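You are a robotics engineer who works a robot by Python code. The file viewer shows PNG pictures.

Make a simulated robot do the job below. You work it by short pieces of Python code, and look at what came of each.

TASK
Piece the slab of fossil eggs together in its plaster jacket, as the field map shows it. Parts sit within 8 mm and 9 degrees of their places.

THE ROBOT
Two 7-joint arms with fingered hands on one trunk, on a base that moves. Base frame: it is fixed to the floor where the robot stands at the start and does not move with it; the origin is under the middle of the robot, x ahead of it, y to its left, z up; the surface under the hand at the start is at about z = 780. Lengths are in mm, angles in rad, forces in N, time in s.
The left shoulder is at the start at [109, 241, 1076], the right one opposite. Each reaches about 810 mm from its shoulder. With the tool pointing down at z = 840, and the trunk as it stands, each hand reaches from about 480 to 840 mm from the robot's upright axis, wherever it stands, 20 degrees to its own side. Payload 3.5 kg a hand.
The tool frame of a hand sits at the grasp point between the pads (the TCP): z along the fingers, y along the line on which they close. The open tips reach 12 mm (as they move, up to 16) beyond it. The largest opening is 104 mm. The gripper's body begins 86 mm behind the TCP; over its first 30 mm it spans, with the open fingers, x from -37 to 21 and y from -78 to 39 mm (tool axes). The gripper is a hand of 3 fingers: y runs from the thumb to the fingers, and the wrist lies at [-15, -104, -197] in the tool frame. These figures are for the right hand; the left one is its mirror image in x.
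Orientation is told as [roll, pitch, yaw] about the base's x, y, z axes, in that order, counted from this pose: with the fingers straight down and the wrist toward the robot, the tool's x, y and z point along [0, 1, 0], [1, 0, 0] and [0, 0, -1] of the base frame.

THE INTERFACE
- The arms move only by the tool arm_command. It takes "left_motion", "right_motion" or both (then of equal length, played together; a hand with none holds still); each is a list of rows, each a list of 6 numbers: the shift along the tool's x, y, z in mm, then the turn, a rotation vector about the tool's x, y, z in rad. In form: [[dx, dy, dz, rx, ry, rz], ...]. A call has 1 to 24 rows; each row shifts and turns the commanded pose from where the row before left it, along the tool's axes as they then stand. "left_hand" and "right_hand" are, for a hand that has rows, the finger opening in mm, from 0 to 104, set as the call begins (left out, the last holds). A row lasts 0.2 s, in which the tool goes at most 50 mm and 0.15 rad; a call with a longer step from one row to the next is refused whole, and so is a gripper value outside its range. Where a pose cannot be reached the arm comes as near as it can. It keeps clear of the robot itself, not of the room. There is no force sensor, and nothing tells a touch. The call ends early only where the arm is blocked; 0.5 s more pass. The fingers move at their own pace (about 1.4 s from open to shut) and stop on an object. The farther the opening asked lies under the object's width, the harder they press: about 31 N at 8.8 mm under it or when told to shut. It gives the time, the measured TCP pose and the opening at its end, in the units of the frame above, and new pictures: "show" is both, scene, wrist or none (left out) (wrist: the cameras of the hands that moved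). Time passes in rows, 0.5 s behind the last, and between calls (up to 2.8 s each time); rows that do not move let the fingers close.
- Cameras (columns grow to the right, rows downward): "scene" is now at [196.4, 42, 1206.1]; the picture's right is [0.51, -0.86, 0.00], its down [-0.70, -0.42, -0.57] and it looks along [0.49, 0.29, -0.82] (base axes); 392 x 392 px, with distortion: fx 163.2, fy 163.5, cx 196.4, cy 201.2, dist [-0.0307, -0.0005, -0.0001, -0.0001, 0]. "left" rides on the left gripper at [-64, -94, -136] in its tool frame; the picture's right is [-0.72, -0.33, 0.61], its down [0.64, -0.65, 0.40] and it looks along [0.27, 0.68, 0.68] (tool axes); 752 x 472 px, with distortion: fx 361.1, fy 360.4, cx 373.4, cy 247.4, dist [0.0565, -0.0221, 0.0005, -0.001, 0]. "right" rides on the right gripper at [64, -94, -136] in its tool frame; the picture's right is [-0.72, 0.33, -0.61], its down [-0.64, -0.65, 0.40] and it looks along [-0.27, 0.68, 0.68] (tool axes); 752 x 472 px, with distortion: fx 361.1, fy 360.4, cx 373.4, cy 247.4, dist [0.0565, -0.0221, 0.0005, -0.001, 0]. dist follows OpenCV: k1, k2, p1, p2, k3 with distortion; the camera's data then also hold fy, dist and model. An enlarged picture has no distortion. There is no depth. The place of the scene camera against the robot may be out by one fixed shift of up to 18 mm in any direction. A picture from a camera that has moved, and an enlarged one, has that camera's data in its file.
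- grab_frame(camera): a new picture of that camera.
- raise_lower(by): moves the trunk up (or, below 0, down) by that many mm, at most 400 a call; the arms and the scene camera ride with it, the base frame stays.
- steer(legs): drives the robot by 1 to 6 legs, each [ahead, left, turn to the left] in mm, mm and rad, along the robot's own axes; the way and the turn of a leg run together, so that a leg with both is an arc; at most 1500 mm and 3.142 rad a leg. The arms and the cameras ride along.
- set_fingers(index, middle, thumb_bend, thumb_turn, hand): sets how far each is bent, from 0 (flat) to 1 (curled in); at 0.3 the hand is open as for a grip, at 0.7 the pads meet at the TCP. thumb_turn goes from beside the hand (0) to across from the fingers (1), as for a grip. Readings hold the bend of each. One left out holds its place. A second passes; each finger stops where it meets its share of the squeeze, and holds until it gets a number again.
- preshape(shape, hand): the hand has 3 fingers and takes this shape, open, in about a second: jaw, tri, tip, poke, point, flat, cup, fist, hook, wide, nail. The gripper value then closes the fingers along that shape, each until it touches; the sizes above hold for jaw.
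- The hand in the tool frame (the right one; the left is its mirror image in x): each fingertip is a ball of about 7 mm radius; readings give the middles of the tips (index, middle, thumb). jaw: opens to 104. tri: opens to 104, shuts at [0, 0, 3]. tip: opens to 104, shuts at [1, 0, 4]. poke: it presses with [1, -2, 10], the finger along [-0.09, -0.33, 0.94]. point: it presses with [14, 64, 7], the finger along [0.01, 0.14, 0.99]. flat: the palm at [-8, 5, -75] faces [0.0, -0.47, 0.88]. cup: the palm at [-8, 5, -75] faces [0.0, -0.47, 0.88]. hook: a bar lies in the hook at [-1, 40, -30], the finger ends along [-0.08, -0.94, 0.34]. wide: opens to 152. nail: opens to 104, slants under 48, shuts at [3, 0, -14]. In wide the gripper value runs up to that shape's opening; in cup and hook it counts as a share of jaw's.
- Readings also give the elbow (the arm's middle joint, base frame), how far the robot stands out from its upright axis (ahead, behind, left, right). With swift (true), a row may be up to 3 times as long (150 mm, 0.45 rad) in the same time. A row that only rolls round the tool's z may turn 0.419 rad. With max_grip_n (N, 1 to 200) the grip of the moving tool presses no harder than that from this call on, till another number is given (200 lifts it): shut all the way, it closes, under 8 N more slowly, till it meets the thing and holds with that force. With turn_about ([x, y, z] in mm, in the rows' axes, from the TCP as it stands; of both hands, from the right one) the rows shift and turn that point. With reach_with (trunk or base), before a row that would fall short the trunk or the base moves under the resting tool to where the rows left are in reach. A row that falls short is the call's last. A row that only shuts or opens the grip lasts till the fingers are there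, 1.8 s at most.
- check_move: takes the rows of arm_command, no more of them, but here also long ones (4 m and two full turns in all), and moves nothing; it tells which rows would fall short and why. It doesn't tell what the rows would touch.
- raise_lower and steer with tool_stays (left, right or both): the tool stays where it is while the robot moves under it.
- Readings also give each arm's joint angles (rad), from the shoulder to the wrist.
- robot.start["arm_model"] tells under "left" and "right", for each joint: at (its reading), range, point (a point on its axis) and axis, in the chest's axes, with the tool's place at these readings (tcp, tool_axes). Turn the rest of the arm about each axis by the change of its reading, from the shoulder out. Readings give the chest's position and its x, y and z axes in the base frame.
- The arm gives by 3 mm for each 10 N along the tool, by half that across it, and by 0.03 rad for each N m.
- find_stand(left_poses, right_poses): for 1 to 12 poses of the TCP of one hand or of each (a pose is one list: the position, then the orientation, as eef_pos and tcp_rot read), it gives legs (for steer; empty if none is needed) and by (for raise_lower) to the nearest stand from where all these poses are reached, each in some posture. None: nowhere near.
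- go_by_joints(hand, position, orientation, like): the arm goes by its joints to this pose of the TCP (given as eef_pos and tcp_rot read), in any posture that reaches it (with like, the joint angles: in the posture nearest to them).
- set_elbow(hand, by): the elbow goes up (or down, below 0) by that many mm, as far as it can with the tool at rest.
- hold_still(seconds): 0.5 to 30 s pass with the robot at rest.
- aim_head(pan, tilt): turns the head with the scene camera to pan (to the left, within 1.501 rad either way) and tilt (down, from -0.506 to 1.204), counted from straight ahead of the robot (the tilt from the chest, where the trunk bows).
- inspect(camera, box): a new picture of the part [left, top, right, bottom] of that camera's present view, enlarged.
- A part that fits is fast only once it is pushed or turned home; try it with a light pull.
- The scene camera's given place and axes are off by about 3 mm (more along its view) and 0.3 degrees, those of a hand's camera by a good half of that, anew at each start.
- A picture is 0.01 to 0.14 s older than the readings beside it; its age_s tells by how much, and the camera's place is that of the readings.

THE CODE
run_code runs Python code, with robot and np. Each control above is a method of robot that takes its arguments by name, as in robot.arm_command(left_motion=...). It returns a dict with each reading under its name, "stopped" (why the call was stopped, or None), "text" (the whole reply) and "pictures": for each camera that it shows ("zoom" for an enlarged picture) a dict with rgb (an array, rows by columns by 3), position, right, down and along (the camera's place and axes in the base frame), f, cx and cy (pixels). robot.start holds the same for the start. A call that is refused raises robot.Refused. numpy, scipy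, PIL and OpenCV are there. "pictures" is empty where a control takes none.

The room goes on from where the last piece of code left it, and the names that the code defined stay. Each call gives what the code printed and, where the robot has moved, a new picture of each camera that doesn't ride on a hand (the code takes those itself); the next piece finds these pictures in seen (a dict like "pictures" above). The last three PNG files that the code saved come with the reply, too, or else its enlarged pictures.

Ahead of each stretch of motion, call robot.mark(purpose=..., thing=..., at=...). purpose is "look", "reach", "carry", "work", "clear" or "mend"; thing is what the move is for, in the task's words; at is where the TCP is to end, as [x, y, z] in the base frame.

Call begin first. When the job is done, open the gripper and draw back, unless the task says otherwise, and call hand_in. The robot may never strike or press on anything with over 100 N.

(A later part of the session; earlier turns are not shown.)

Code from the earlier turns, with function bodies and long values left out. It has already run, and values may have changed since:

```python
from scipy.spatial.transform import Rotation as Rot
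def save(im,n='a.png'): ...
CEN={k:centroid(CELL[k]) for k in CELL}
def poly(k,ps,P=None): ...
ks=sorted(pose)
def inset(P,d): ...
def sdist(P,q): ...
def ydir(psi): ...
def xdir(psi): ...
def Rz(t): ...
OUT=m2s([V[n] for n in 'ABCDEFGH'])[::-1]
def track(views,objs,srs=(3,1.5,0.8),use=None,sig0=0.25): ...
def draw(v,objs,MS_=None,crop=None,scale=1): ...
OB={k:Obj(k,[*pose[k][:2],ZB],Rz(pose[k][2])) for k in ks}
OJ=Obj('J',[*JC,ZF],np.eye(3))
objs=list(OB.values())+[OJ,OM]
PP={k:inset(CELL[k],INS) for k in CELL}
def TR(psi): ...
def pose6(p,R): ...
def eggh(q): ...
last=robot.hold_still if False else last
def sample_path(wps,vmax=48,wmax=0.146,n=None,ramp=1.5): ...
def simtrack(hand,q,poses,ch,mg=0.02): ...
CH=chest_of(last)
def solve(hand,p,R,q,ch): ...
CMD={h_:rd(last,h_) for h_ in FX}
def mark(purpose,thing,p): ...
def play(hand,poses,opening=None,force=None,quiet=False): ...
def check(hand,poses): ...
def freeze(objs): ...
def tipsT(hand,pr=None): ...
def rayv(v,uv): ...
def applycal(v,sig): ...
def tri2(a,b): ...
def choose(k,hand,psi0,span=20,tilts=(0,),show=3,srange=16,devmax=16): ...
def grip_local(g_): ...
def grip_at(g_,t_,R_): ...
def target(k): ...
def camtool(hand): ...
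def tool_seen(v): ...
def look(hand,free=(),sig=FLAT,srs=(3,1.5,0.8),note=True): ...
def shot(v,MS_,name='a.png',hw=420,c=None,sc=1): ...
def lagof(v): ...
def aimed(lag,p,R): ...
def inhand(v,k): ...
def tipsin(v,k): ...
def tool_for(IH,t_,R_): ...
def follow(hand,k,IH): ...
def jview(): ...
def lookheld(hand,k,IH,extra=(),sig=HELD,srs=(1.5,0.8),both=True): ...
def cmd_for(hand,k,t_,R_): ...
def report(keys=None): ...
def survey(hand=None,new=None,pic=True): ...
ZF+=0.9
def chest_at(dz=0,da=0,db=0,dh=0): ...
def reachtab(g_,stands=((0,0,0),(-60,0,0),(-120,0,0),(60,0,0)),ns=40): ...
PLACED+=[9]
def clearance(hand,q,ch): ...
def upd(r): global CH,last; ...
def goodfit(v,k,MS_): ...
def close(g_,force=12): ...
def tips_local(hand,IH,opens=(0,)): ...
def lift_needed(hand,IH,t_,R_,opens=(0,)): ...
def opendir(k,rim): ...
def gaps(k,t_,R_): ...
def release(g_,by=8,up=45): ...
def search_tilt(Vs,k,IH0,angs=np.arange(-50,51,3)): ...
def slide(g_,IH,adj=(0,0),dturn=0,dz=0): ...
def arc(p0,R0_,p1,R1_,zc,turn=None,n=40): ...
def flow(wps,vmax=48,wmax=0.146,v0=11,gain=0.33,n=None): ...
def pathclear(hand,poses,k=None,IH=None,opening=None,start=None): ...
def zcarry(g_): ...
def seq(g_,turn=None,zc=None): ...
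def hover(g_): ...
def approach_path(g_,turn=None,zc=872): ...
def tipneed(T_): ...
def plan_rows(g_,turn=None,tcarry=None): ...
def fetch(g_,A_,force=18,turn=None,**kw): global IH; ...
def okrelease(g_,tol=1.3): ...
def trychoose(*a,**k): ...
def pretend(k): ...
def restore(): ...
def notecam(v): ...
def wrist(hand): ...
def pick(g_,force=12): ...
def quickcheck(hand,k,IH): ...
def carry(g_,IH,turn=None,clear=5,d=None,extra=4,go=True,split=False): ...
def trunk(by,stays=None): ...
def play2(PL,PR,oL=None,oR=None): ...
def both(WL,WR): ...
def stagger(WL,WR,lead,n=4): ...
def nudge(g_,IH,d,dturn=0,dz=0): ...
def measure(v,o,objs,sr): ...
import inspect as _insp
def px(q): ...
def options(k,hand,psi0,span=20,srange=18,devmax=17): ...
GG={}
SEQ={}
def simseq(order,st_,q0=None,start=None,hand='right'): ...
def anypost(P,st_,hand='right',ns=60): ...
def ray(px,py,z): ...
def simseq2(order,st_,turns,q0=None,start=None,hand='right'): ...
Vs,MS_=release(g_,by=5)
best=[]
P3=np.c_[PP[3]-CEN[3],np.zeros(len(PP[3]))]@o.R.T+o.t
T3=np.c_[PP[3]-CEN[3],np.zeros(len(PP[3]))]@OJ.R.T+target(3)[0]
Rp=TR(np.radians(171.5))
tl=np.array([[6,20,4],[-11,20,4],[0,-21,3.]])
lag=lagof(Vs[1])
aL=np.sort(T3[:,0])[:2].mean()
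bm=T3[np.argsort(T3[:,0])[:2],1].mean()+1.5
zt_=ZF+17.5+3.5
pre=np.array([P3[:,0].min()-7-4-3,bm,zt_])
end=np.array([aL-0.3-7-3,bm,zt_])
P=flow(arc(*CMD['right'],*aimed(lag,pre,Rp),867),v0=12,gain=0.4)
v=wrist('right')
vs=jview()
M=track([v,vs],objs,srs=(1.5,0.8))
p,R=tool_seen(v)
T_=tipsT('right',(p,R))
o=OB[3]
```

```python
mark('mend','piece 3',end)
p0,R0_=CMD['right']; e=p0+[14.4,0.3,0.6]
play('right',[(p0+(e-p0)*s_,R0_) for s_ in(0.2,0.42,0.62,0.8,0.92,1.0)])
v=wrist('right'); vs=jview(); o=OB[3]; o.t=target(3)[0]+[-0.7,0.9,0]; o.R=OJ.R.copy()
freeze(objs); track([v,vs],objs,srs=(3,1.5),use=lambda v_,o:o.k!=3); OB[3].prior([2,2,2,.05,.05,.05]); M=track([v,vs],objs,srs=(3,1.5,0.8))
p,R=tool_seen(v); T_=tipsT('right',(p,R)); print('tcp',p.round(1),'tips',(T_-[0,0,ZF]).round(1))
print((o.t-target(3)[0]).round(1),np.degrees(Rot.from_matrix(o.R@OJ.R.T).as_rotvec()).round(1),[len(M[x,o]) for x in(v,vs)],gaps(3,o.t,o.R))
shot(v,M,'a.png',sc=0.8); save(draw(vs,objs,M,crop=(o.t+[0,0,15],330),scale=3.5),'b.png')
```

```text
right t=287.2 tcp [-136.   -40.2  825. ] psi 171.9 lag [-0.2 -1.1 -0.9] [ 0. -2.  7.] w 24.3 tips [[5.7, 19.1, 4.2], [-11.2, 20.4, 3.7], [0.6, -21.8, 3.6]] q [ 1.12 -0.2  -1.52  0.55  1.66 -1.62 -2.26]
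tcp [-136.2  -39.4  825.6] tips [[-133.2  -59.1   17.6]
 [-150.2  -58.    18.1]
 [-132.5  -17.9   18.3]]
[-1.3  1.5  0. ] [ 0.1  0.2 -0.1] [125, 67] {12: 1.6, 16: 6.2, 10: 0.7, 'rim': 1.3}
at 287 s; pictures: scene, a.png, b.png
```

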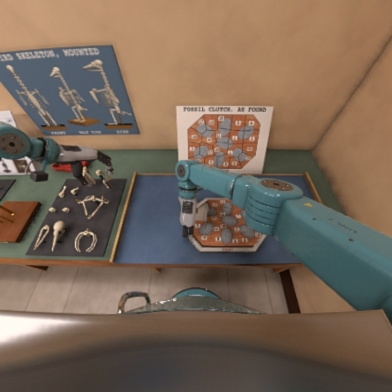

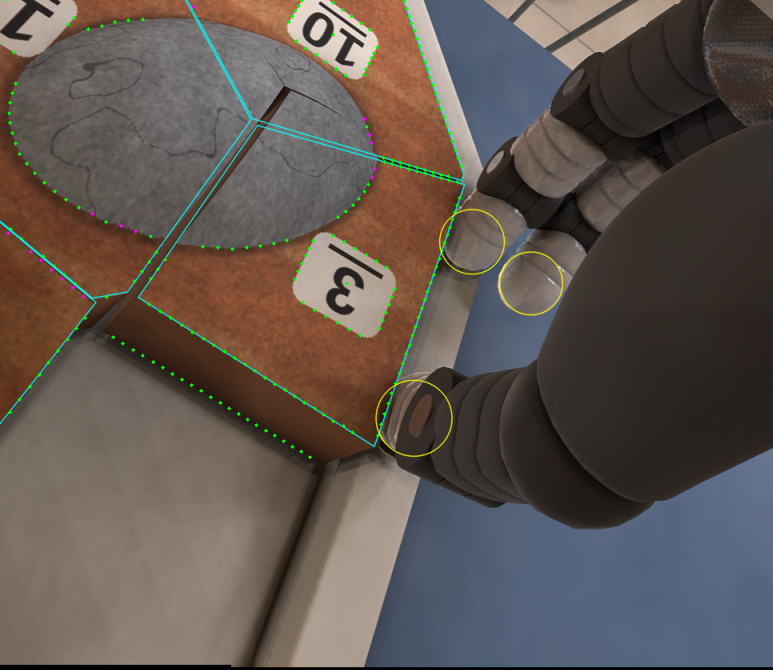

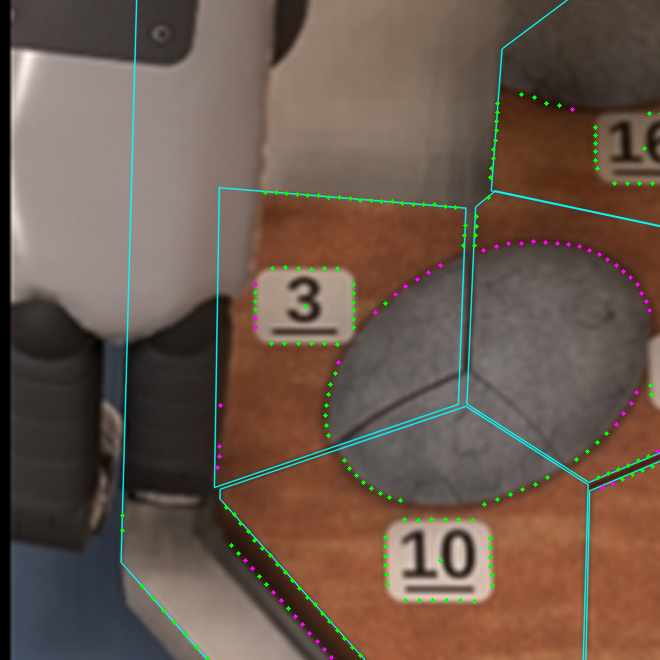

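```python
p0,R0_=CMD['right']; e=p0+[1.3,-0.6,0]
play('right',[(e,R0_)],quiet=True)
top=np.r_[e[0]-2,e[1],866]; mark('clear','piece 3',top)
play('right',sample_path([CMD['right'],(e+[-2,0,4],R0_),(top,R0_)],vmax=25))
OB[3].t=target(3)[0]+[-0.5,1.2,0]; OB[3].R=OJ.R.copy()
Vs,MS_=survey('right',3); print('gaps',gaps(3,OB[3].t,OB[3].R))
keepP=list(PLACED); keepO={k:(OB[k].t.copy(),OB[k].R.copy()) for k in ks}
try:
    for k,ps_,tn,kw in((14,165,np.pi*1.001,{}),(17,39,None,dict(tilts=(12,)))):
        GG[k]=choose(k,'right',ps_,show=3,**kw); SEQ[k]=seq(GG[k],tn); pretend(k)
finally: restore()
for st_ in((0,0,0),(-15,0,0),(-25,0,0),(-40,0,0),(-55,0,0),(0,0,50),(0,30,0),(0,20,30)): print(st_,simseq2([14,17],st_,[-1,-1]))
g_=GG[14]; A_=plan_rows(g_,turn=np.radians(-187.5),tcarry=np.pi*1.001)
```

```text
right t=288.8 tcp [-136.6  -40.6  865.2] psi 171.8 lag [-0.1 -0.8 -0.8] [ 2. -2.  6.] w 24.3 tips [[5.7, 19.1, 4.2], [-11.2, 20.4, 3.7], [0.6, -21.8, 3.6]] q [ 1.16 -0.09 -1.47  0.81  1.68 -1.67 -2.1 ]
20:(0.3,-0.1,-0.7°) 6:(0.4,-0.2,-0.1°) 1:(-0.2,0.2,0.0°) 7:(-0.4,0.3,-1.3°) 9:(-0.2,0.0,0.1°) 11:(0.0,1.3,0.1°) 15:(-0.7,0.4,0.9°) 18:(-0.2,0.6,-0.3°) 2:(0.4,-0.1,1.1°) 4:(-0.5,0.3,-0.7°) 8:(0.5,0.5,-0.1°) 19:(-0.3,1.6,-0.2°) 5:(-0.2,-0.1,0.1°) 12:(0.1,1.2,-0.4°) 16:(-0.4,1.0,-0.9°) 13:(-0.5,1.3,0.5°) 10:(-0.1,1.2,-0.3°) 3:(-0.2,1.4,-0.7°)
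free fit of 3 [-0.3  1.5  0.1] [ 0.3  0.5 -0.8] sd [0.13 0.09 0.09] [85, 126]
gaps {12: 0.5, 16: 5.5, 10: 0.3, 'rim': 2.0}
k14 right psi 164.5 pick -16 s 2 dev [ 11.  11. -12.] mg 7.5 w 45.5 tilt 0 zf 16.3 zt 16.3 drop 12.0 room 11.2 cost 5.1
k14 right psi 164.5 pick -16 s 3 dev [ 11.  11. -12.] mg 8.5 w 45.1 tilt 0 zf 16.3 zt 16.3 drop 12.0 room 12.2 cost 5.1
k14 right psi 164.5 pick -16 s 4 dev [ 11.  11. -12.] mg 9.5 w 44.7 tilt 0 zf 16.3 zt 16.3 drop 12.0 room 13.2 cost 5.1
k17 right psi 40.0 pick -43 s 3 dev [-0. -0.  0.] mg 8.6 w 46.4 tilt 12 zf 16.2 zt 29.1 drop 12.0 room 66.5 cost 5.7
k17 right psi 40.0 pick -43 s 4 dev [-0. -0.  0.] mg 7.6 w 46.4 tilt 12 zf 15.9 zt 28.7 drop 12.0 room 66.5 cost 5.7
k17 right psi 38.5 pick -45 s 3 dev [1. 1. 2.] mg 7.7 w 46.5 tilt 12 zf 16.0 zt 28.8 drop 11.8 room 66.5 cost 5.8
(0, 0, 0) ['14(-187):NO 0.20 w80', '17(-208):ok 0.27 w195']
(-15, 0, 0) ['14(-187):ok 0.23 w79', '17(-208):ok 0.29 w188']
(-25, 0, 0) ['14(-187):ok 0.28 w79', '17(-208):ok 0.28 w184']
(-40, 0, 0) ['14(-187):ok 0.26 w79', '17(-208):ok 0.26 w178']
(-55, 0, 0) ['14(-187):ok 0.25 w79', '17(-208):ok 0.25 w173']
(0, 0, 50) ['14(-187):ok 0.34 w79', '17(-208):ok 0.34 w173']
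(0, 30, 0) ['14(-187):NO 0.05 w51', '17(-208):NO 0.02 w261']
(0, 20, 30) ['14(-187):ok 0.26 w59', '17(-208):ok 0.33 w171']
25 rows: every row is in reach [(15.9, 14), (20.0, 'wall'), (30.7, 3)]
 my model [False] [0.16] {'table': -51.0, 'board': 185.0, 'back': 305.0, 'wall': 81.0}
at 289 s; pictures: scene, b.png, a.png
```

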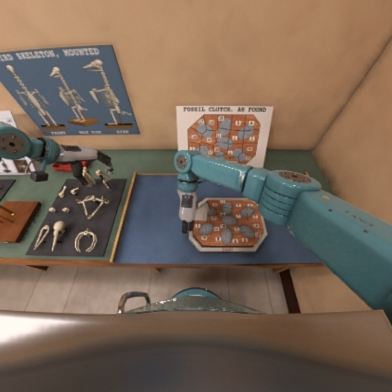

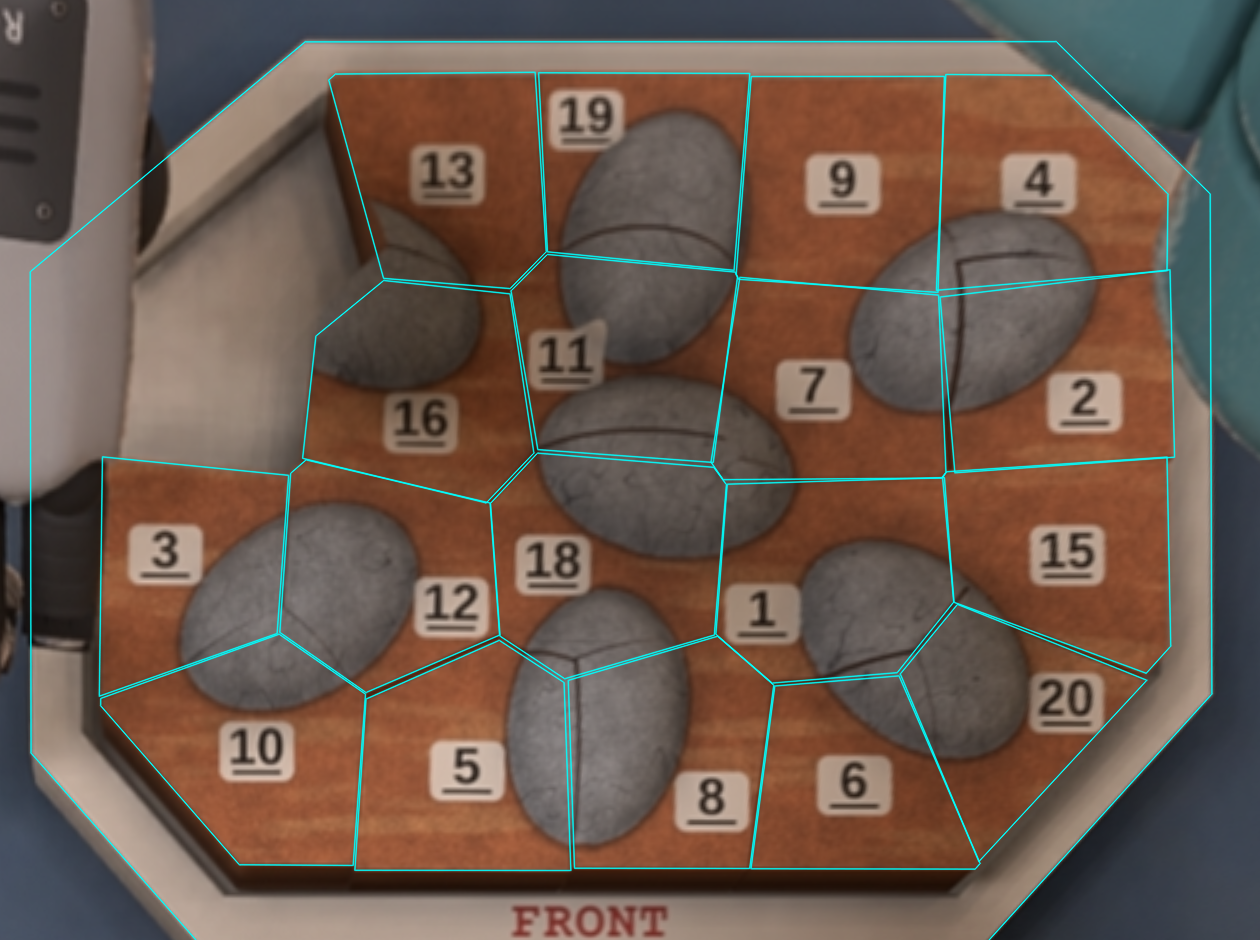

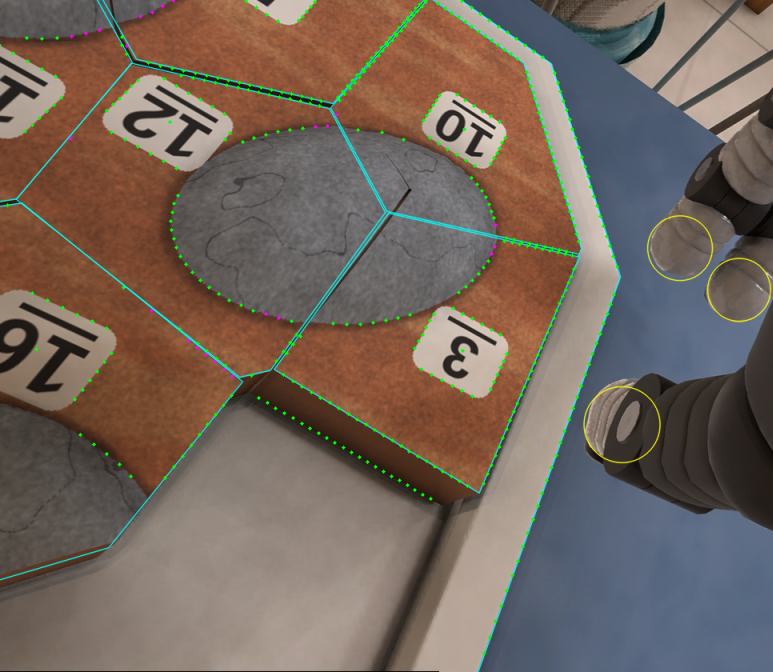

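```python
S_=seq(g_,np.pi*1.001); b_=S_[-2]
for d in((-7,7,0),(-12,12,0),(-20,20,0)):
    poses=A_[2::3]+S_[1:-1][::3]+[(b_[0]+d,b_[1])]
    print(d,len(poses),check('right',poses))
ok,mm,Q=simtrack('right',[last['right_joint angles']],A_+S_[1:],CH); print(Q[::5,0].round(2),Q[-2,0].round(2))
```

```text
(-7, 7, 0) 18 right hand would fall short: row 17, 18 (row 17: the arm is stretched; short by 6.0 mm and 0.035 rad; the last pose is in reach with the trunk moved by -100.0 mm; with reach_with the robot looks for a place from which the rows are in reach)
(-12, 12, 0) 18 right hand would fall short: row 17, 18 (row 17: the arm is stretched; short by 6.0 mm and 0.035 rad; the last pose is in reach with the trunk moved by -150.0 mm; with reach_with the robot looks for a place from which the rows are in reach)
(-20, 20, 0) 18 right hand would fall short: row 17, 18 (row 17: the arm is stretched; short by 6.0 mm and 0.035 rad; the last pose is in reach with the trunk moved by -150.0 mm; with reach_with the robot looks for a place from which the rows are in reach)
[[ 1.16 -0.03 -1.45  0.89  1.69 -1.65 -2.03]
 [ 1.03  0.54 -1.32  1.47  1.71 -1.34 -1.49]
 [ 0.84  1.01 -1.2   1.77  1.67 -0.93 -1.06]
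 [ 0.66  1.37 -1.18  1.9   1.51 -0.47 -0.49]
 [ 0.5   1.55 -1.15  1.9   0.62 -0.34  0.89]
 [ 0.43  1.43 -1.19  1.68  0.22 -0.42  1.52]
 [ 0.54  1.53 -1.15  1.9   0.91 -0.33  0.5 ]
 [ 0.72  1.28 -1.15  1.82  1.63 -0.62 -0.7 ]
 [ 0.91  0.88 -1.18  1.6   1.73 -1.09 -1.22]
 [ 1.1   0.38 -1.3   1.17  1.73 -1.49 -1.71]
 [ 1.22 -0.1  -1.41  0.55  1.68 -1.71 -2.23]] [ 1.18 -0.24 -1.44  0.24  1.66 -1.66 -2.42]
at 289 s; pictures: scene
```

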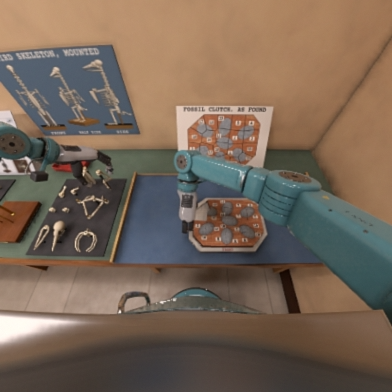

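```python
ps_=[pose6(*S_[1]),pose6(b_[0]+[-7,7,6],b_[1]),pose6(*b_),pose6(*SEQ[17][1]),pose6(*SEQ[17][-2])]
print(robot.find_stand(right_poses=[list(map(float,x)) for x in ps_])['text'][:400])
for dz in(0,-30,-55,-70,-85,-100):
    ch=chest_at(dz,0,0); q,_=solve('right',*CMD['right'],last['right_joint angles'],ch)
    ok,mm,Q=simtrack('right',[q],A_+S_[1:-1]+[(b_[0]+[-8,8,6],b_[1]),(b_[0]+[-8,8,0],b_[1])],ch); print(dz,ok,mm.round(2),'j4',Q[:,0,3].min().round(2),Q[:,0,3].max().round(2),Q[-1,0].round(2),clearance('right',Q[:,0],ch))
```

```text
legs: []
by: -300.0
0 [False] [0.02] j4 0.05 1.91 [ 1.15 -0.1  -1.44  0.54  1.68 -1.63 -2.25] {'table': -51.0, 'board': 188.0, 'back': 307.0, 'wall': 80.0}
-30 [ True] [0.21] j4 0.4 2.01 [ 1.22 -0.19 -1.41  0.4   1.67 -1.7  -2.3 ] {'table': -51.0, 'board': 174.0, 'back': 297.0, 'wall': 79.0}
-55 [ True] [0.28] j4 0.71 2.09 [ 1.25 -0.05 -1.38  0.71  1.68 -1.72 -2.11] {'table': -51.0, 'board': 174.0, 'back': 297.0, 'wall': 79.0}
-70 [ True] [0.26] j4 0.83 2.13 [ 1.27 -0.   -1.36  0.83  1.69 -1.73 -2.04] {'table': -51.0, 'board': 174.0, 'back': 297.0, 'wall': 79.0}
-85 [ True] [0.24] j4 0.92 2.17 [ 1.29  0.03 -1.34  0.92  1.7  -1.75 -1.97] {'table': -51.0, 'board': 174.0, 'back': 297.0, 'wall': 79.0}
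-100 [ True] [0.22] j4 1.0 2.2 [ 1.31  0.06 -1.32  1.    1.7  -1.77 -1.91] {'table': -51.0, 'board': 174.0, 'back': 297.0, 'wall': 80.0}
at 289 s; pictures: scene
```

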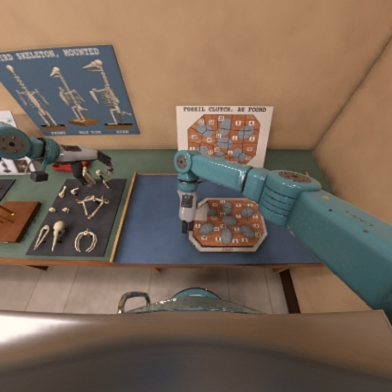

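```python
mark('reach','piece 14',grip_at(g_,OB[14].t,OB[14].R)[0])
trunk(-75,stays='both')
A_=plan_rows(g_,turn=np.radians(-187.5),tcarry=np.pi*1.001)
for d in((-8,8,0),(-16,16,0)):
    poses=A_[2::3]+S_[1:-1][::3]+[(b_[0]+d,b_[1])]
    print(d,len(poses),check('right',poses))
```

```text
chest [  40.  250. 1200.] {'right': array([-137.,  -41.,  865.]), 'left': array([-429.,   51., 1007.])}
25 rows: every row is in reach [(15.9, 14), (20.0, 'wall'), (30.7, 3)]
 my model [ True] [0.24] {'table': -51.0, 'board': 181.0, 'back': 305.0, 'wall': 80.0}
(-8, 8, 0) 18 every row is in reach
(-16, 16, 0) 18 every row is in reach
at 291 s; pictures: scene
```

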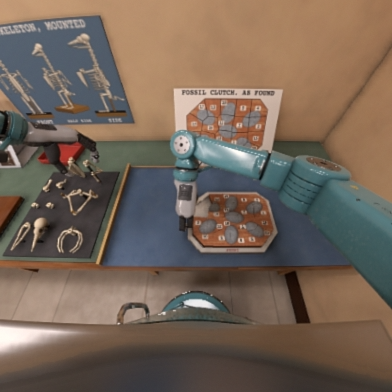

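```python
play('right',A_,opening=g_['w']+15)
IH=pick(g_,force=18)
IH=carry(g_,IH,np.pi*1.001,go=False,clear=6)
```

```text
right t=296.8 tcp [389.3 -56.1 840.9] psi -15.4 lag [-0.  -0.5 -1.7] [2. 3. 4.] w 61.0 tips [[6.4, 37.4, 3.4], [-11.1, 36.5, 4.2], [0.1, -38.6, 3.0]] q [ 1.01  1.72 -1.56  2.    0.55 -0.5   1.25]
seen tcp-read [-0.7 -0.2  0.9] [1. 1. 0.] cam sd [0.58 0.58 0.41] | 14: d[ 0.5  0.3 -0.  -0.   0.  -0. ] n108/113
seen tcp-read [-0.2 -0.5 -0.7] [ 0.  1. -0.] cam sd [0.57 0.57 0.41] | 14: d[ 0.1  0.4  0.  -0.   0.   0. ] n95/97
off [ 0.9 -0.8  0. ] tips over foot [16.5 15.8 16.9]
right t=299.4 tcp [391.  -55.5 810.7] psi -15.9 lag [ 0.5 -0.8 -0.1] [ 2. -2. -1.] w 41.1 tips [[6.2, 24.9, 4.6], [-11.1, 29.2, 3.0], [0.3, -27.8, 2.9]] q [ 0.99  1.65 -1.63  1.93  0.38 -0.48  1.42]
seen tcp-read [-0.1  0.2 -0.5] [1. 0. 0.] cam sd [0.77 0.77 0.44] | 14: d[ 0.2 -0.8  0.  -0.2  0.  -0.2] n81/87
tip heights [15.6 17.3 17.1] from faces [3.8 4.8 4.9]
drop 12.9 open 0.70 off [-5.4  6.7  0. ] first stop 16.9 gaps there {12: 8.1, 16: 5.6, 3: 4.9, 'rim': -5.4} at target {12: -0.5, 16: -0.5, 3: -0.5, 'rim': 2.4}
28 rows; clear [(4.8, 16), (4.9, 3), (7.9, 12)]
at 299 s; pictures: scene, a.png
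```

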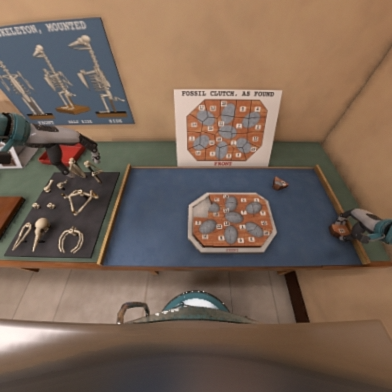

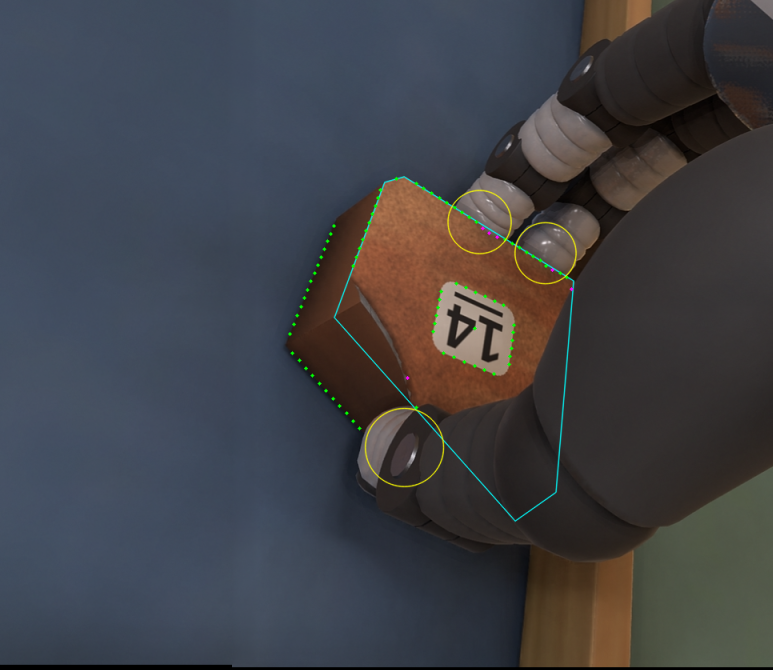

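```python
IH=carry(g_,IH,np.pi*1.001,clear=6,extra=5)
```

```text
drop 12.9 open 0.70 off [-5.4  6.7  0. ] first stop 17.9 gaps there {12: 8.1, 16: 5.6, 3: 4.9, 'rim': -5.4} at target {12: -0.5, 16: -0.5, 3: -0.5, 'rim': 2.4}
28 rows; clear [(4.7, 16), (4.9, 3), (7.8, 12)]
after lift: slip [ 0.  -0.3  0.4 -0.7 -0.  -0.2] n 84 True
right t=305.9 tcp [-104.4   15.4  840.5] psi 164.3 lag [ 0.7 -0.6 -1.2] [ 3. -1. -2.] w 39.4 tips [[6.2, 24.9, 4.6], [-11.1, 29.2, 3.0], [0.3, -27.8, 2.9]] q [ 1.3   0.02 -1.39  0.88  1.74 -1.72 -2.01]
held 14: slip [-0.3  0.6  0.4  0.7 -0.  -0.1] n78/83 n34/34 sd [0.11 0.13 0.14] [0.27 0.28 0.26] | from target [-5.1  6.1 17.3] [ 0.9 -0.1 -0.2] cam sd [0.09 0.1  0.12]
   nb 3 moved [ 0. -0. -0.] n [40, 78]
   nb 12 moved [ 0.   0.  -0.2] n [69, 65]
   nb 16 moved [-0.1 -0.1  0.8] n [83, 64]
gaps {12: 7.5, 16: 5.3, 3: 4.5, 'rim': -4.8}
at 306 s; pictures: scene, a.png, b.png
```

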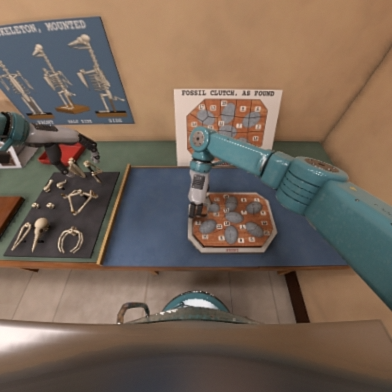

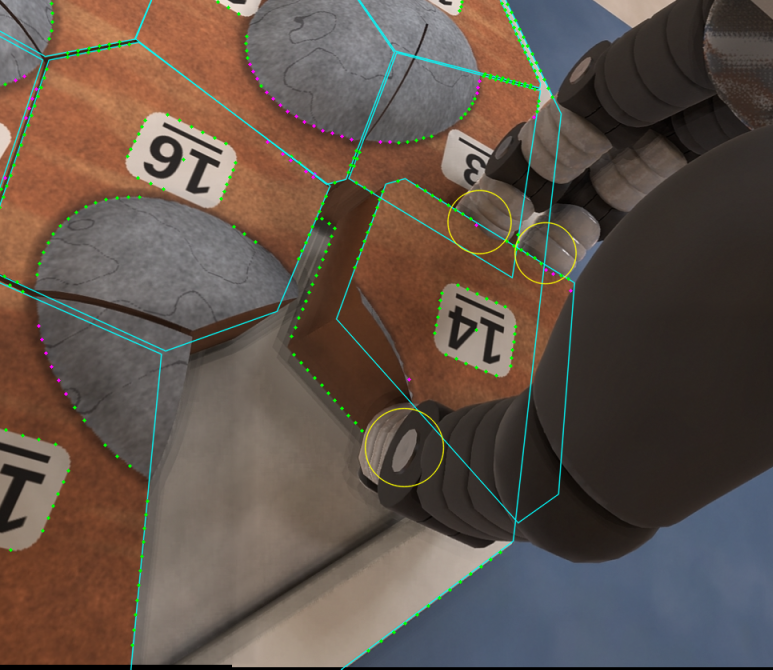

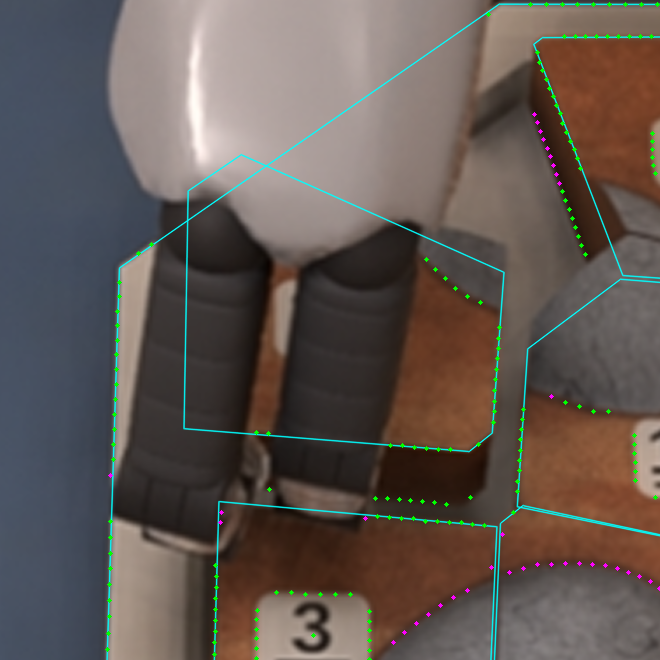

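```python
ADJ=np.array([-0.3,0.4]); IH=slide(g_,IH,adj=ADJ); print(okrelease(g_))
```

```text
release height 12.7
right t=306.7 tcp [-98.8   8.3 836.2] psi 164.8 lag [ 1.6 -2.4 -0.9] [ 7. -2.  4.] w 39.4 tips [[6.2, 24.9, 4.6], [-11.1, 29.2, 3.0], [0.3, -27.8, 2.9]] q [ 1.28  0.04 -1.39  0.91  1.74 -1.72 -2.01]
held 14: slip [-0.2  0.3  0.1  0.3  0.4 -0.3] n64/70 n23/23 sd [0.12 0.14 0.13] [0.28 0.29 0.25] | from target [-0.3  0.4 13. ] [0.5 0.3 0.1] cam sd [0.09 0.09 0.12]
   nb 3 moved [-0.2 -0.5  0.8] n [18, 40]
   nb 12 moved [-0.   0.   0.1] n [71, 67]
   nb 16 moved [0.  0.1 0.1] n [83, 53]
gaps {12: 0.1, 16: 0.1, 3: -0.0, 'rim': 2.0} fingers clear by 1.0
None
at 307 s; pictures: scene, a.png, b.png
```

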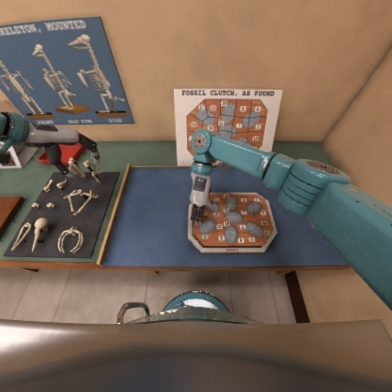

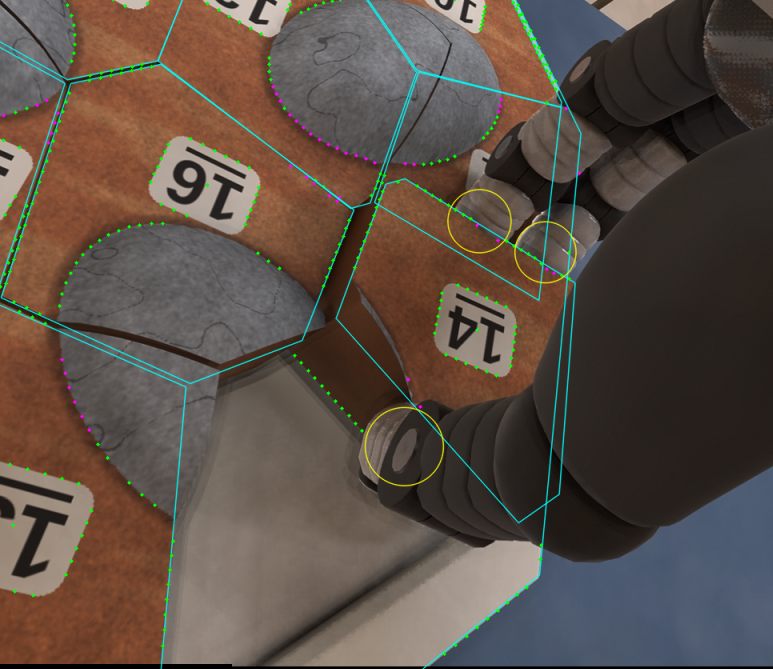

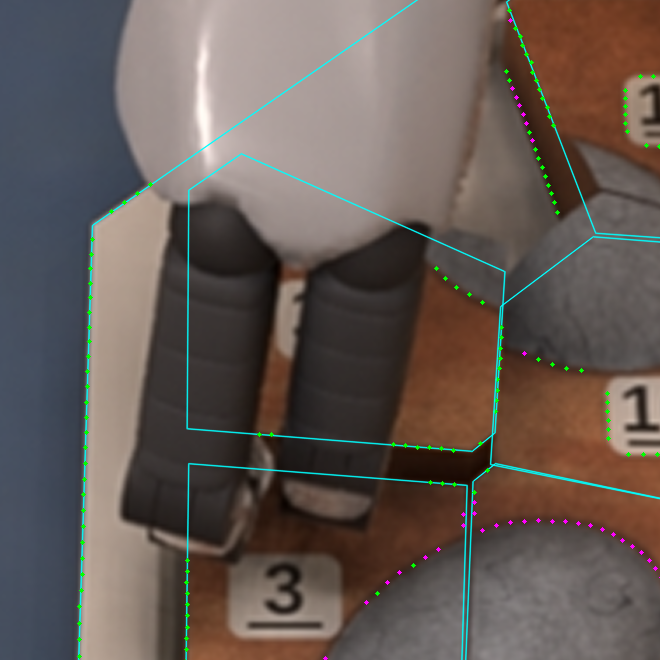

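```python
Vs,MS_=release(g_,by=6)
```

```text
20:(0.3,-0.2,-0.8°) 6:(0.4,-0.3,-0.1°) 1:(-0.1,0.2,0.0°) 7:(-0.4,0.0,-1.3°) 9:(-0.1,-0.2,0.1°) 11:(0.0,1.3,-0.0°) 15:(-0.7,0.3,0.5°) 18:(-0.1,0.6,-0.3°) 2:(0.5,-0.1,0.7°) 4:(-0.6,0.1,-0.7°) 8:(0.5,0.4,-0.1°) 19:(-0.1,1.7,-0.1°) 5:(-0.2,-0.2,-0.0°) 12:(0.2,1.0,-0.5°) 16:(-0.2,1.0,0.3°) 13:(-0.4,1.3,-0.2°) 10:(0.0,0.8,-0.1°) 3:(-0.2,0.7,0.1°) 14:(-2.0,1.0,0.9°)
free fit of 14 [-2.2  1.2 -0. ] [0.6 0.2 0.6] sd [0.11 0.1  0.14] [25, 105]
gaps {12: 1.8, 16: 2.0, 3: 0.2, 'rim': -0.0}
at 309 s; pictures: scene, b.png, a.png
```

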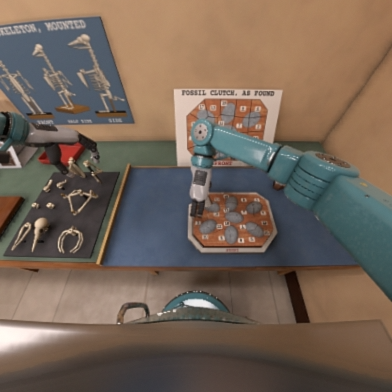

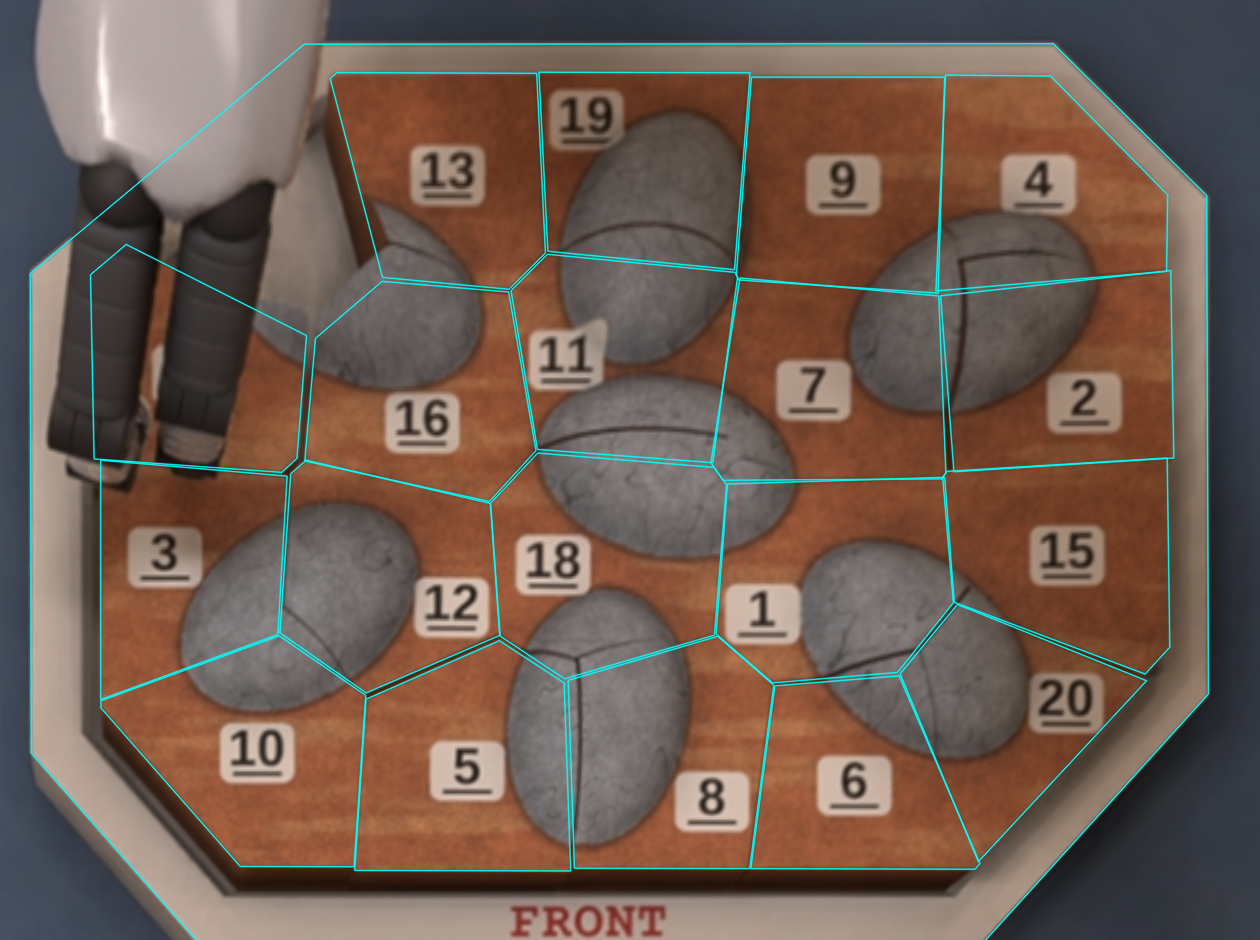

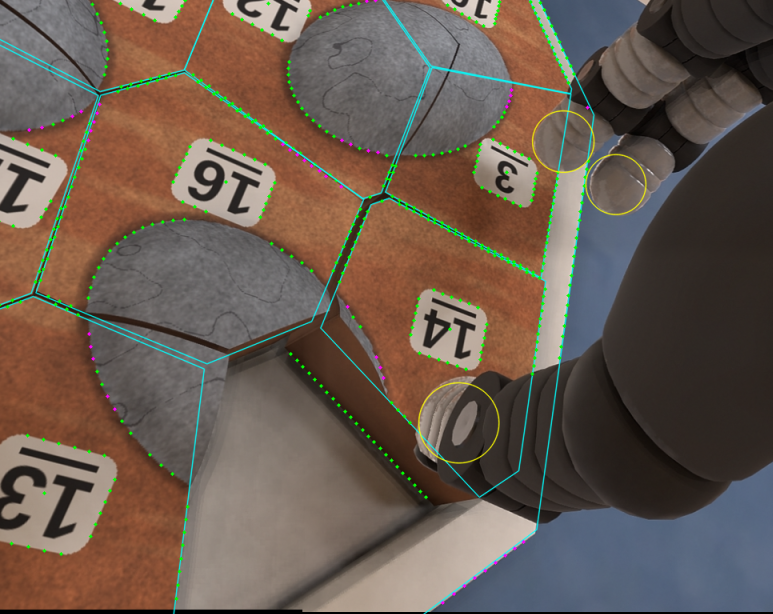

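```python
from scipy.optimize import minimize
t17,R17=target(17)
f=lambda x:-min(gaps_raw(x).values())
def gaps_raw(x,k=17):
    t_=target(k)[0]+[x[0],x[1],0]; R_=Rz(np.radians(x[2]))@target(k)[1]
    P=(np.c_[PP[k]-CEN[k],np.zeros(len(PP[k]))]@R_.T+t_)[:,:2]; out={}
    for j in (13,16,14):
        Q=poly(j,OB[j].ps(),PP[j]); out[j]=float(min(sdist(Q,P).min(),sdist(P,Q).min()))
    out['rim']=float(-sdist(inset(OUT,-0.6),((np.c_[P,np.zeros(len(P))]-OJ.t)@OJ.R)[:,:2]).max()); return out
r_=minimize(f,[-1,1,0],method='Nelder-Mead'); print(r_.x.round(2),gaps_raw(r_.x)); print(gaps_raw([0,0,0]),gaps_raw([-0.5,1.0,0]))
g_=choose(17,'right',39,tilts=(12,),show=3)
p,R=grip_local(g_); tl=np.array([[6,g_['w']/2+7,4],[-11,g_['w']/2+7,4],[0,-g_['w']/2-7,3]]); T_=tl@R.T+p; print(T_.round(1),sdist(PP[17],T_[:,:2]+CEN[17]).round(1))
# egg height along the thumb's face
B=g_['balls'][2]; u=ydir(g_['psi']); x=xdir(g_['psi']); print([round(float(eggh((B+u*7.5+x*d)[None])[0]),1) for d in(-10,-8,-5,-2,0,2,5,8,10)],[round(float(sdist(PP[17],(B+u*7.5+x*d)[None])[0]),1) for d in(-12,-10,-8,0,8,10,12)])
A_=plan_rows(g_,turn=np.radians(-208))
```

```text
[-1.42  1.74  0.  ] {13: 1.1581228230024307, 16: 1.6495137730548008, 14: 1.1581440010411626, 'rim': 1.1581930216441172}
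{13: 0.22957413192563172, 16: -0.5263464376771329, 14: 0.27428254678106695, 'rim': 3.410898150217409} {13: 0.4552226887982397, 16: 0.48385467176467334, 14: 0.9279500405362419, 'rim': 2.323042124030843}
k17 right psi 40.0 pick -43 s 3 dev [-0. -0.  0.] mg 8.6 w 46.4 tilt 12 zf 16.2 zt 29.1 drop 12.0 room 66.5 cost 5.7
k17 right psi 40.0 pick -43 s 4 dev [-0. -0.  0.] mg 7.6 w 46.4 tilt 12 zf 15.9 zt 28.7 drop 12.0 room 66.5 cost 5.7
k17 right psi 38.5 pick -45 s 3 dev [1. 1. 2.] mg 7.7 w 46.5 tilt 12 zf 16.0 zt 28.8 drop 11.8 room 66.5 cost 5.8
[[-23.   13.5  16.2]
 [-10.   24.4  16.2]
 [ 19.4 -27.8  29.7]] [5.7 5.7 6.8]
[14.0, 14.2, 14.2, 13.8, 13.5, 12.9, 11.8, 10.3, 8.9] [-0.5, -0.5, -0.5, -0.5, -0.5, 1.1, 2.9]
28 rows: every row is in reach [(13.6, 17), (23.1, 14), (23.7, 13)]
 my model [ True] [0.28] {'table': -54.0, 'board': 55.0, 'back': 241.0, 'wall': 164.0}
at 309 s; pictures: scene
```

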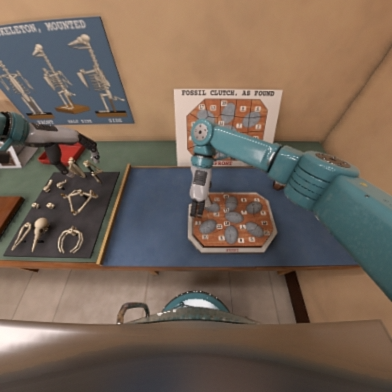

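```python
mark('reach','piece 17',grip_at(g_,OB[17].t,OB[17].R)[0]); play('right',A_,opening=g_['w']+15)
IH=pick(g_,force=16)
print(np.degrees(Rot.from_matrix(OB[17].R@Rz(OB[17].ps()[2]).T).as_rotvec()).round(1))
IH=carry(g_,IH,go=False,clear=6)
```

```text
right t=315.4 tcp [225.4 152.8 840.5] psi -43.4 lag [ 0.6 -0.4 -2.1] [ 3.  3. -2.] w 61.0 tips [[5.4, 38.2, 4.4], [-11.0, 37.9, 4.1], [0.8, -38.9, 2.7]] q [ 1.17  0.78 -1.18  1.37  0.78 -1.38  1.36]
seen tcp-read [-0.4 -0.2  1.6] [-1. -2. -0.] cam sd [0.59 0.61 0.38] | 17: d[ 0.5  0.1 -0.   0.   0.  -0. ] n116/118
seen tcp-read [ 0.1 -0.5 -0.1] [-1. -1. -0.] cam sd [0.58 0.59 0.4 ] | 17: d[ 0.   0.3  0.   0.   0.  -0.1] n91/93
off [ 0.6 -0.4 -0.2] tips over foot [13.9 14.2 31.6]
right t=317.7 tcp [225.5 153.5 816.8] psi -43.2 lag [ 0.4 -0.4 -0.2] [6. 1. 1.] w 42.5 tips [[6.5, 28.3, 3.5], [-10.6, 27.6, 4.0], [0.1, -29.1, 2.8]] q [ 1.13  0.75 -1.19  1.32  0.75 -1.32  1.36]
seen tcp-read [ 0.2  0.  -0. ] [ 0. -1.  0.] cam sd [0.77 0.77 0.47] | 17: d[-0.6 -0.3  0.  -0.   0.1  0.2] n72/85
tip heights [17.5 17.2 29.9] from faces [4.7 4.  4.9]
[-0.   0.1  0. ]
drop 11.5 open 0.40 off [-8.2 10.1  0. ] first stop 16.3 gaps there {13: 5.6, 14: 5.6, 'rim': -9.6} at target {16: -0.5, 13: 0.2, 14: 0.3, 'rim': 3.4}
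17 rows; clear [(4.1, 13), (5.6, 14), (6.2, 16)]
at 318 s; pictures: scene, a.png
```

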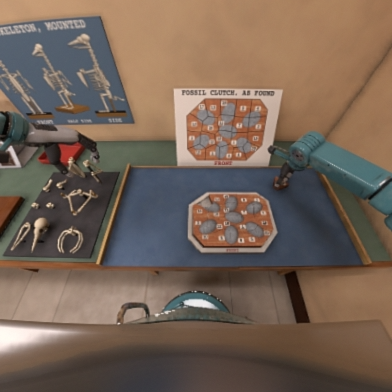

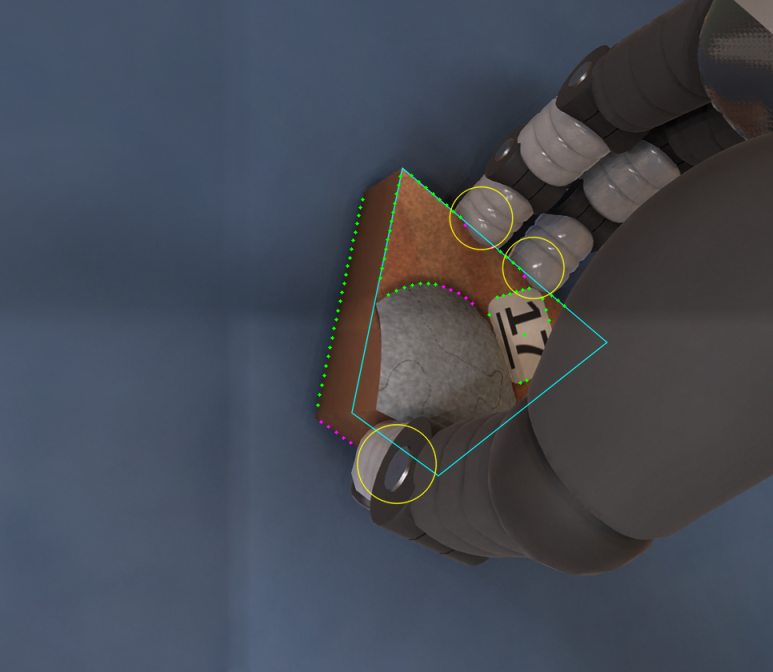

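```python
IH=carry(g_,IH,clear=6,extra=5,split=True)
```

```text
drop 11.5 open 0.40 off [-8.2 10.1  0. ] first stop 17.3 gaps there {13: 5.6, 14: 5.6, 'rim': -9.6} at target {16: -0.5, 13: 0.2, 14: 0.3, 'rim': 3.4}
17 rows; clear [(3.8, 13), (5.6, 14), (6.2, 16)]
after lift: slip [-0.6 -0.4  0.4 -0.4  0.8  0.6] n 84 True
right t=322.0 tcp [-86.9  53.6 846.2] psi 40.0 lag [ 0.9 -1.1 -1.6] [-0. -2. -1.] w 42.0 tips [[5.5, 26.7, 4.2], [-10.6, 27.6, 4.0], [0.1, -29.1, 2.8]] q [ 1.21  0.42 -1.39  1.67  0.9  -1.21  0.56]
held 17: slip [ 0.3 -0.4 -0.2 -0.4 -0.5  0.5] n74/85 n47/57 sd [0.14 0.26 0.34] [0.37 0.51 0.26] | from target [-8.1  8.4 15.5] [-0.6 -0.5  0.6] cam sd [0.19 0.1  0.11]
   nb 14 moved [-0.  -0.1 -0.1] n [107, 93]
   nb 16 moved [ 0.3  0.1 -1.6] n [28, 53]
   nb 13 moved [ 0.  -0.2  0.1] n [23, 48]
gaps {16: 10.9, 13: 5.6, 14: 4.5, 'rim': -8.6}
at 322 s; pictures: scene, a.png, b.png
```

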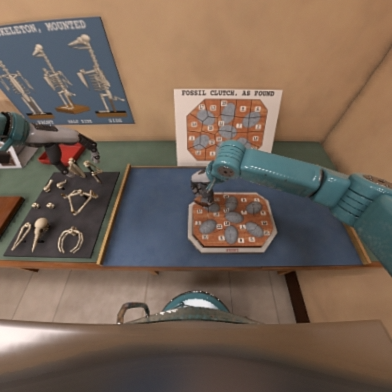

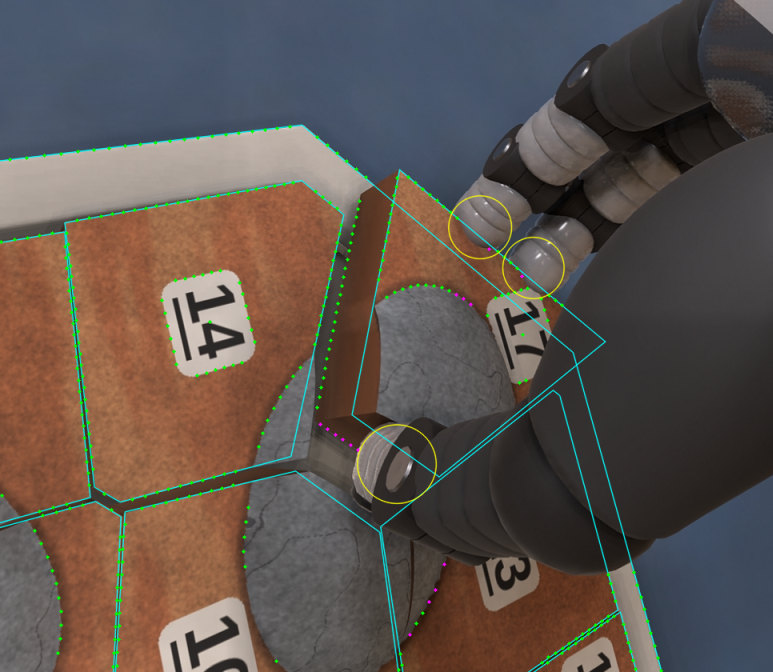

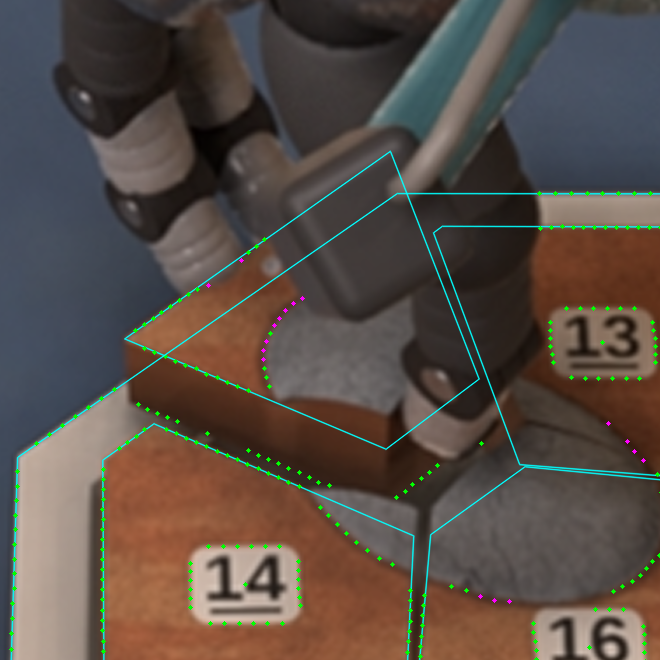

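```python
ADJ=np.array([-0.7,1.0]); IH=slide(g_,IH,adj=ADJ,dz=0.3); print(okrelease(g_))
```

```text
release height 12.0
right t=323.0 tcp [-80.3  46.4 842.8] psi 39.6 lag [-0.2 -0.6 -1.4] [1. 2. 3.] w 42.0 tips [[5.5, 26.7, 4.2], [-10.6, 27.6, 4.0], [0.1, -29.1, 2.8]] q [ 1.19  0.45 -1.39  1.73  0.87 -1.2   0.58]
held 17: slip [ 0.1 -0.1 -0.  -0.3 -0.4  0.1] n50/54 n31/37 sd [0.15 0.29 0.37] [0.39 0.51 0.26] | from target [-0.5  1.1 12.7] [-0.4 -0.2  0.3] cam sd [0.18 0.09 0.11]
   nb 14 moved [ 0. -0. -0.] n [107, 94]
   nb 16 moved [-0.   0.   0.1] n [47, 52]
   nb 13 moved [-0.1  0.1 -0.3] n [32, 17]
gaps {16: 0.4, 13: -0.0, 14: 1.4, 'rim': 2.2} fingers clear by 1.9
None
at 323 s; pictures: scene, a.png, b.png
```

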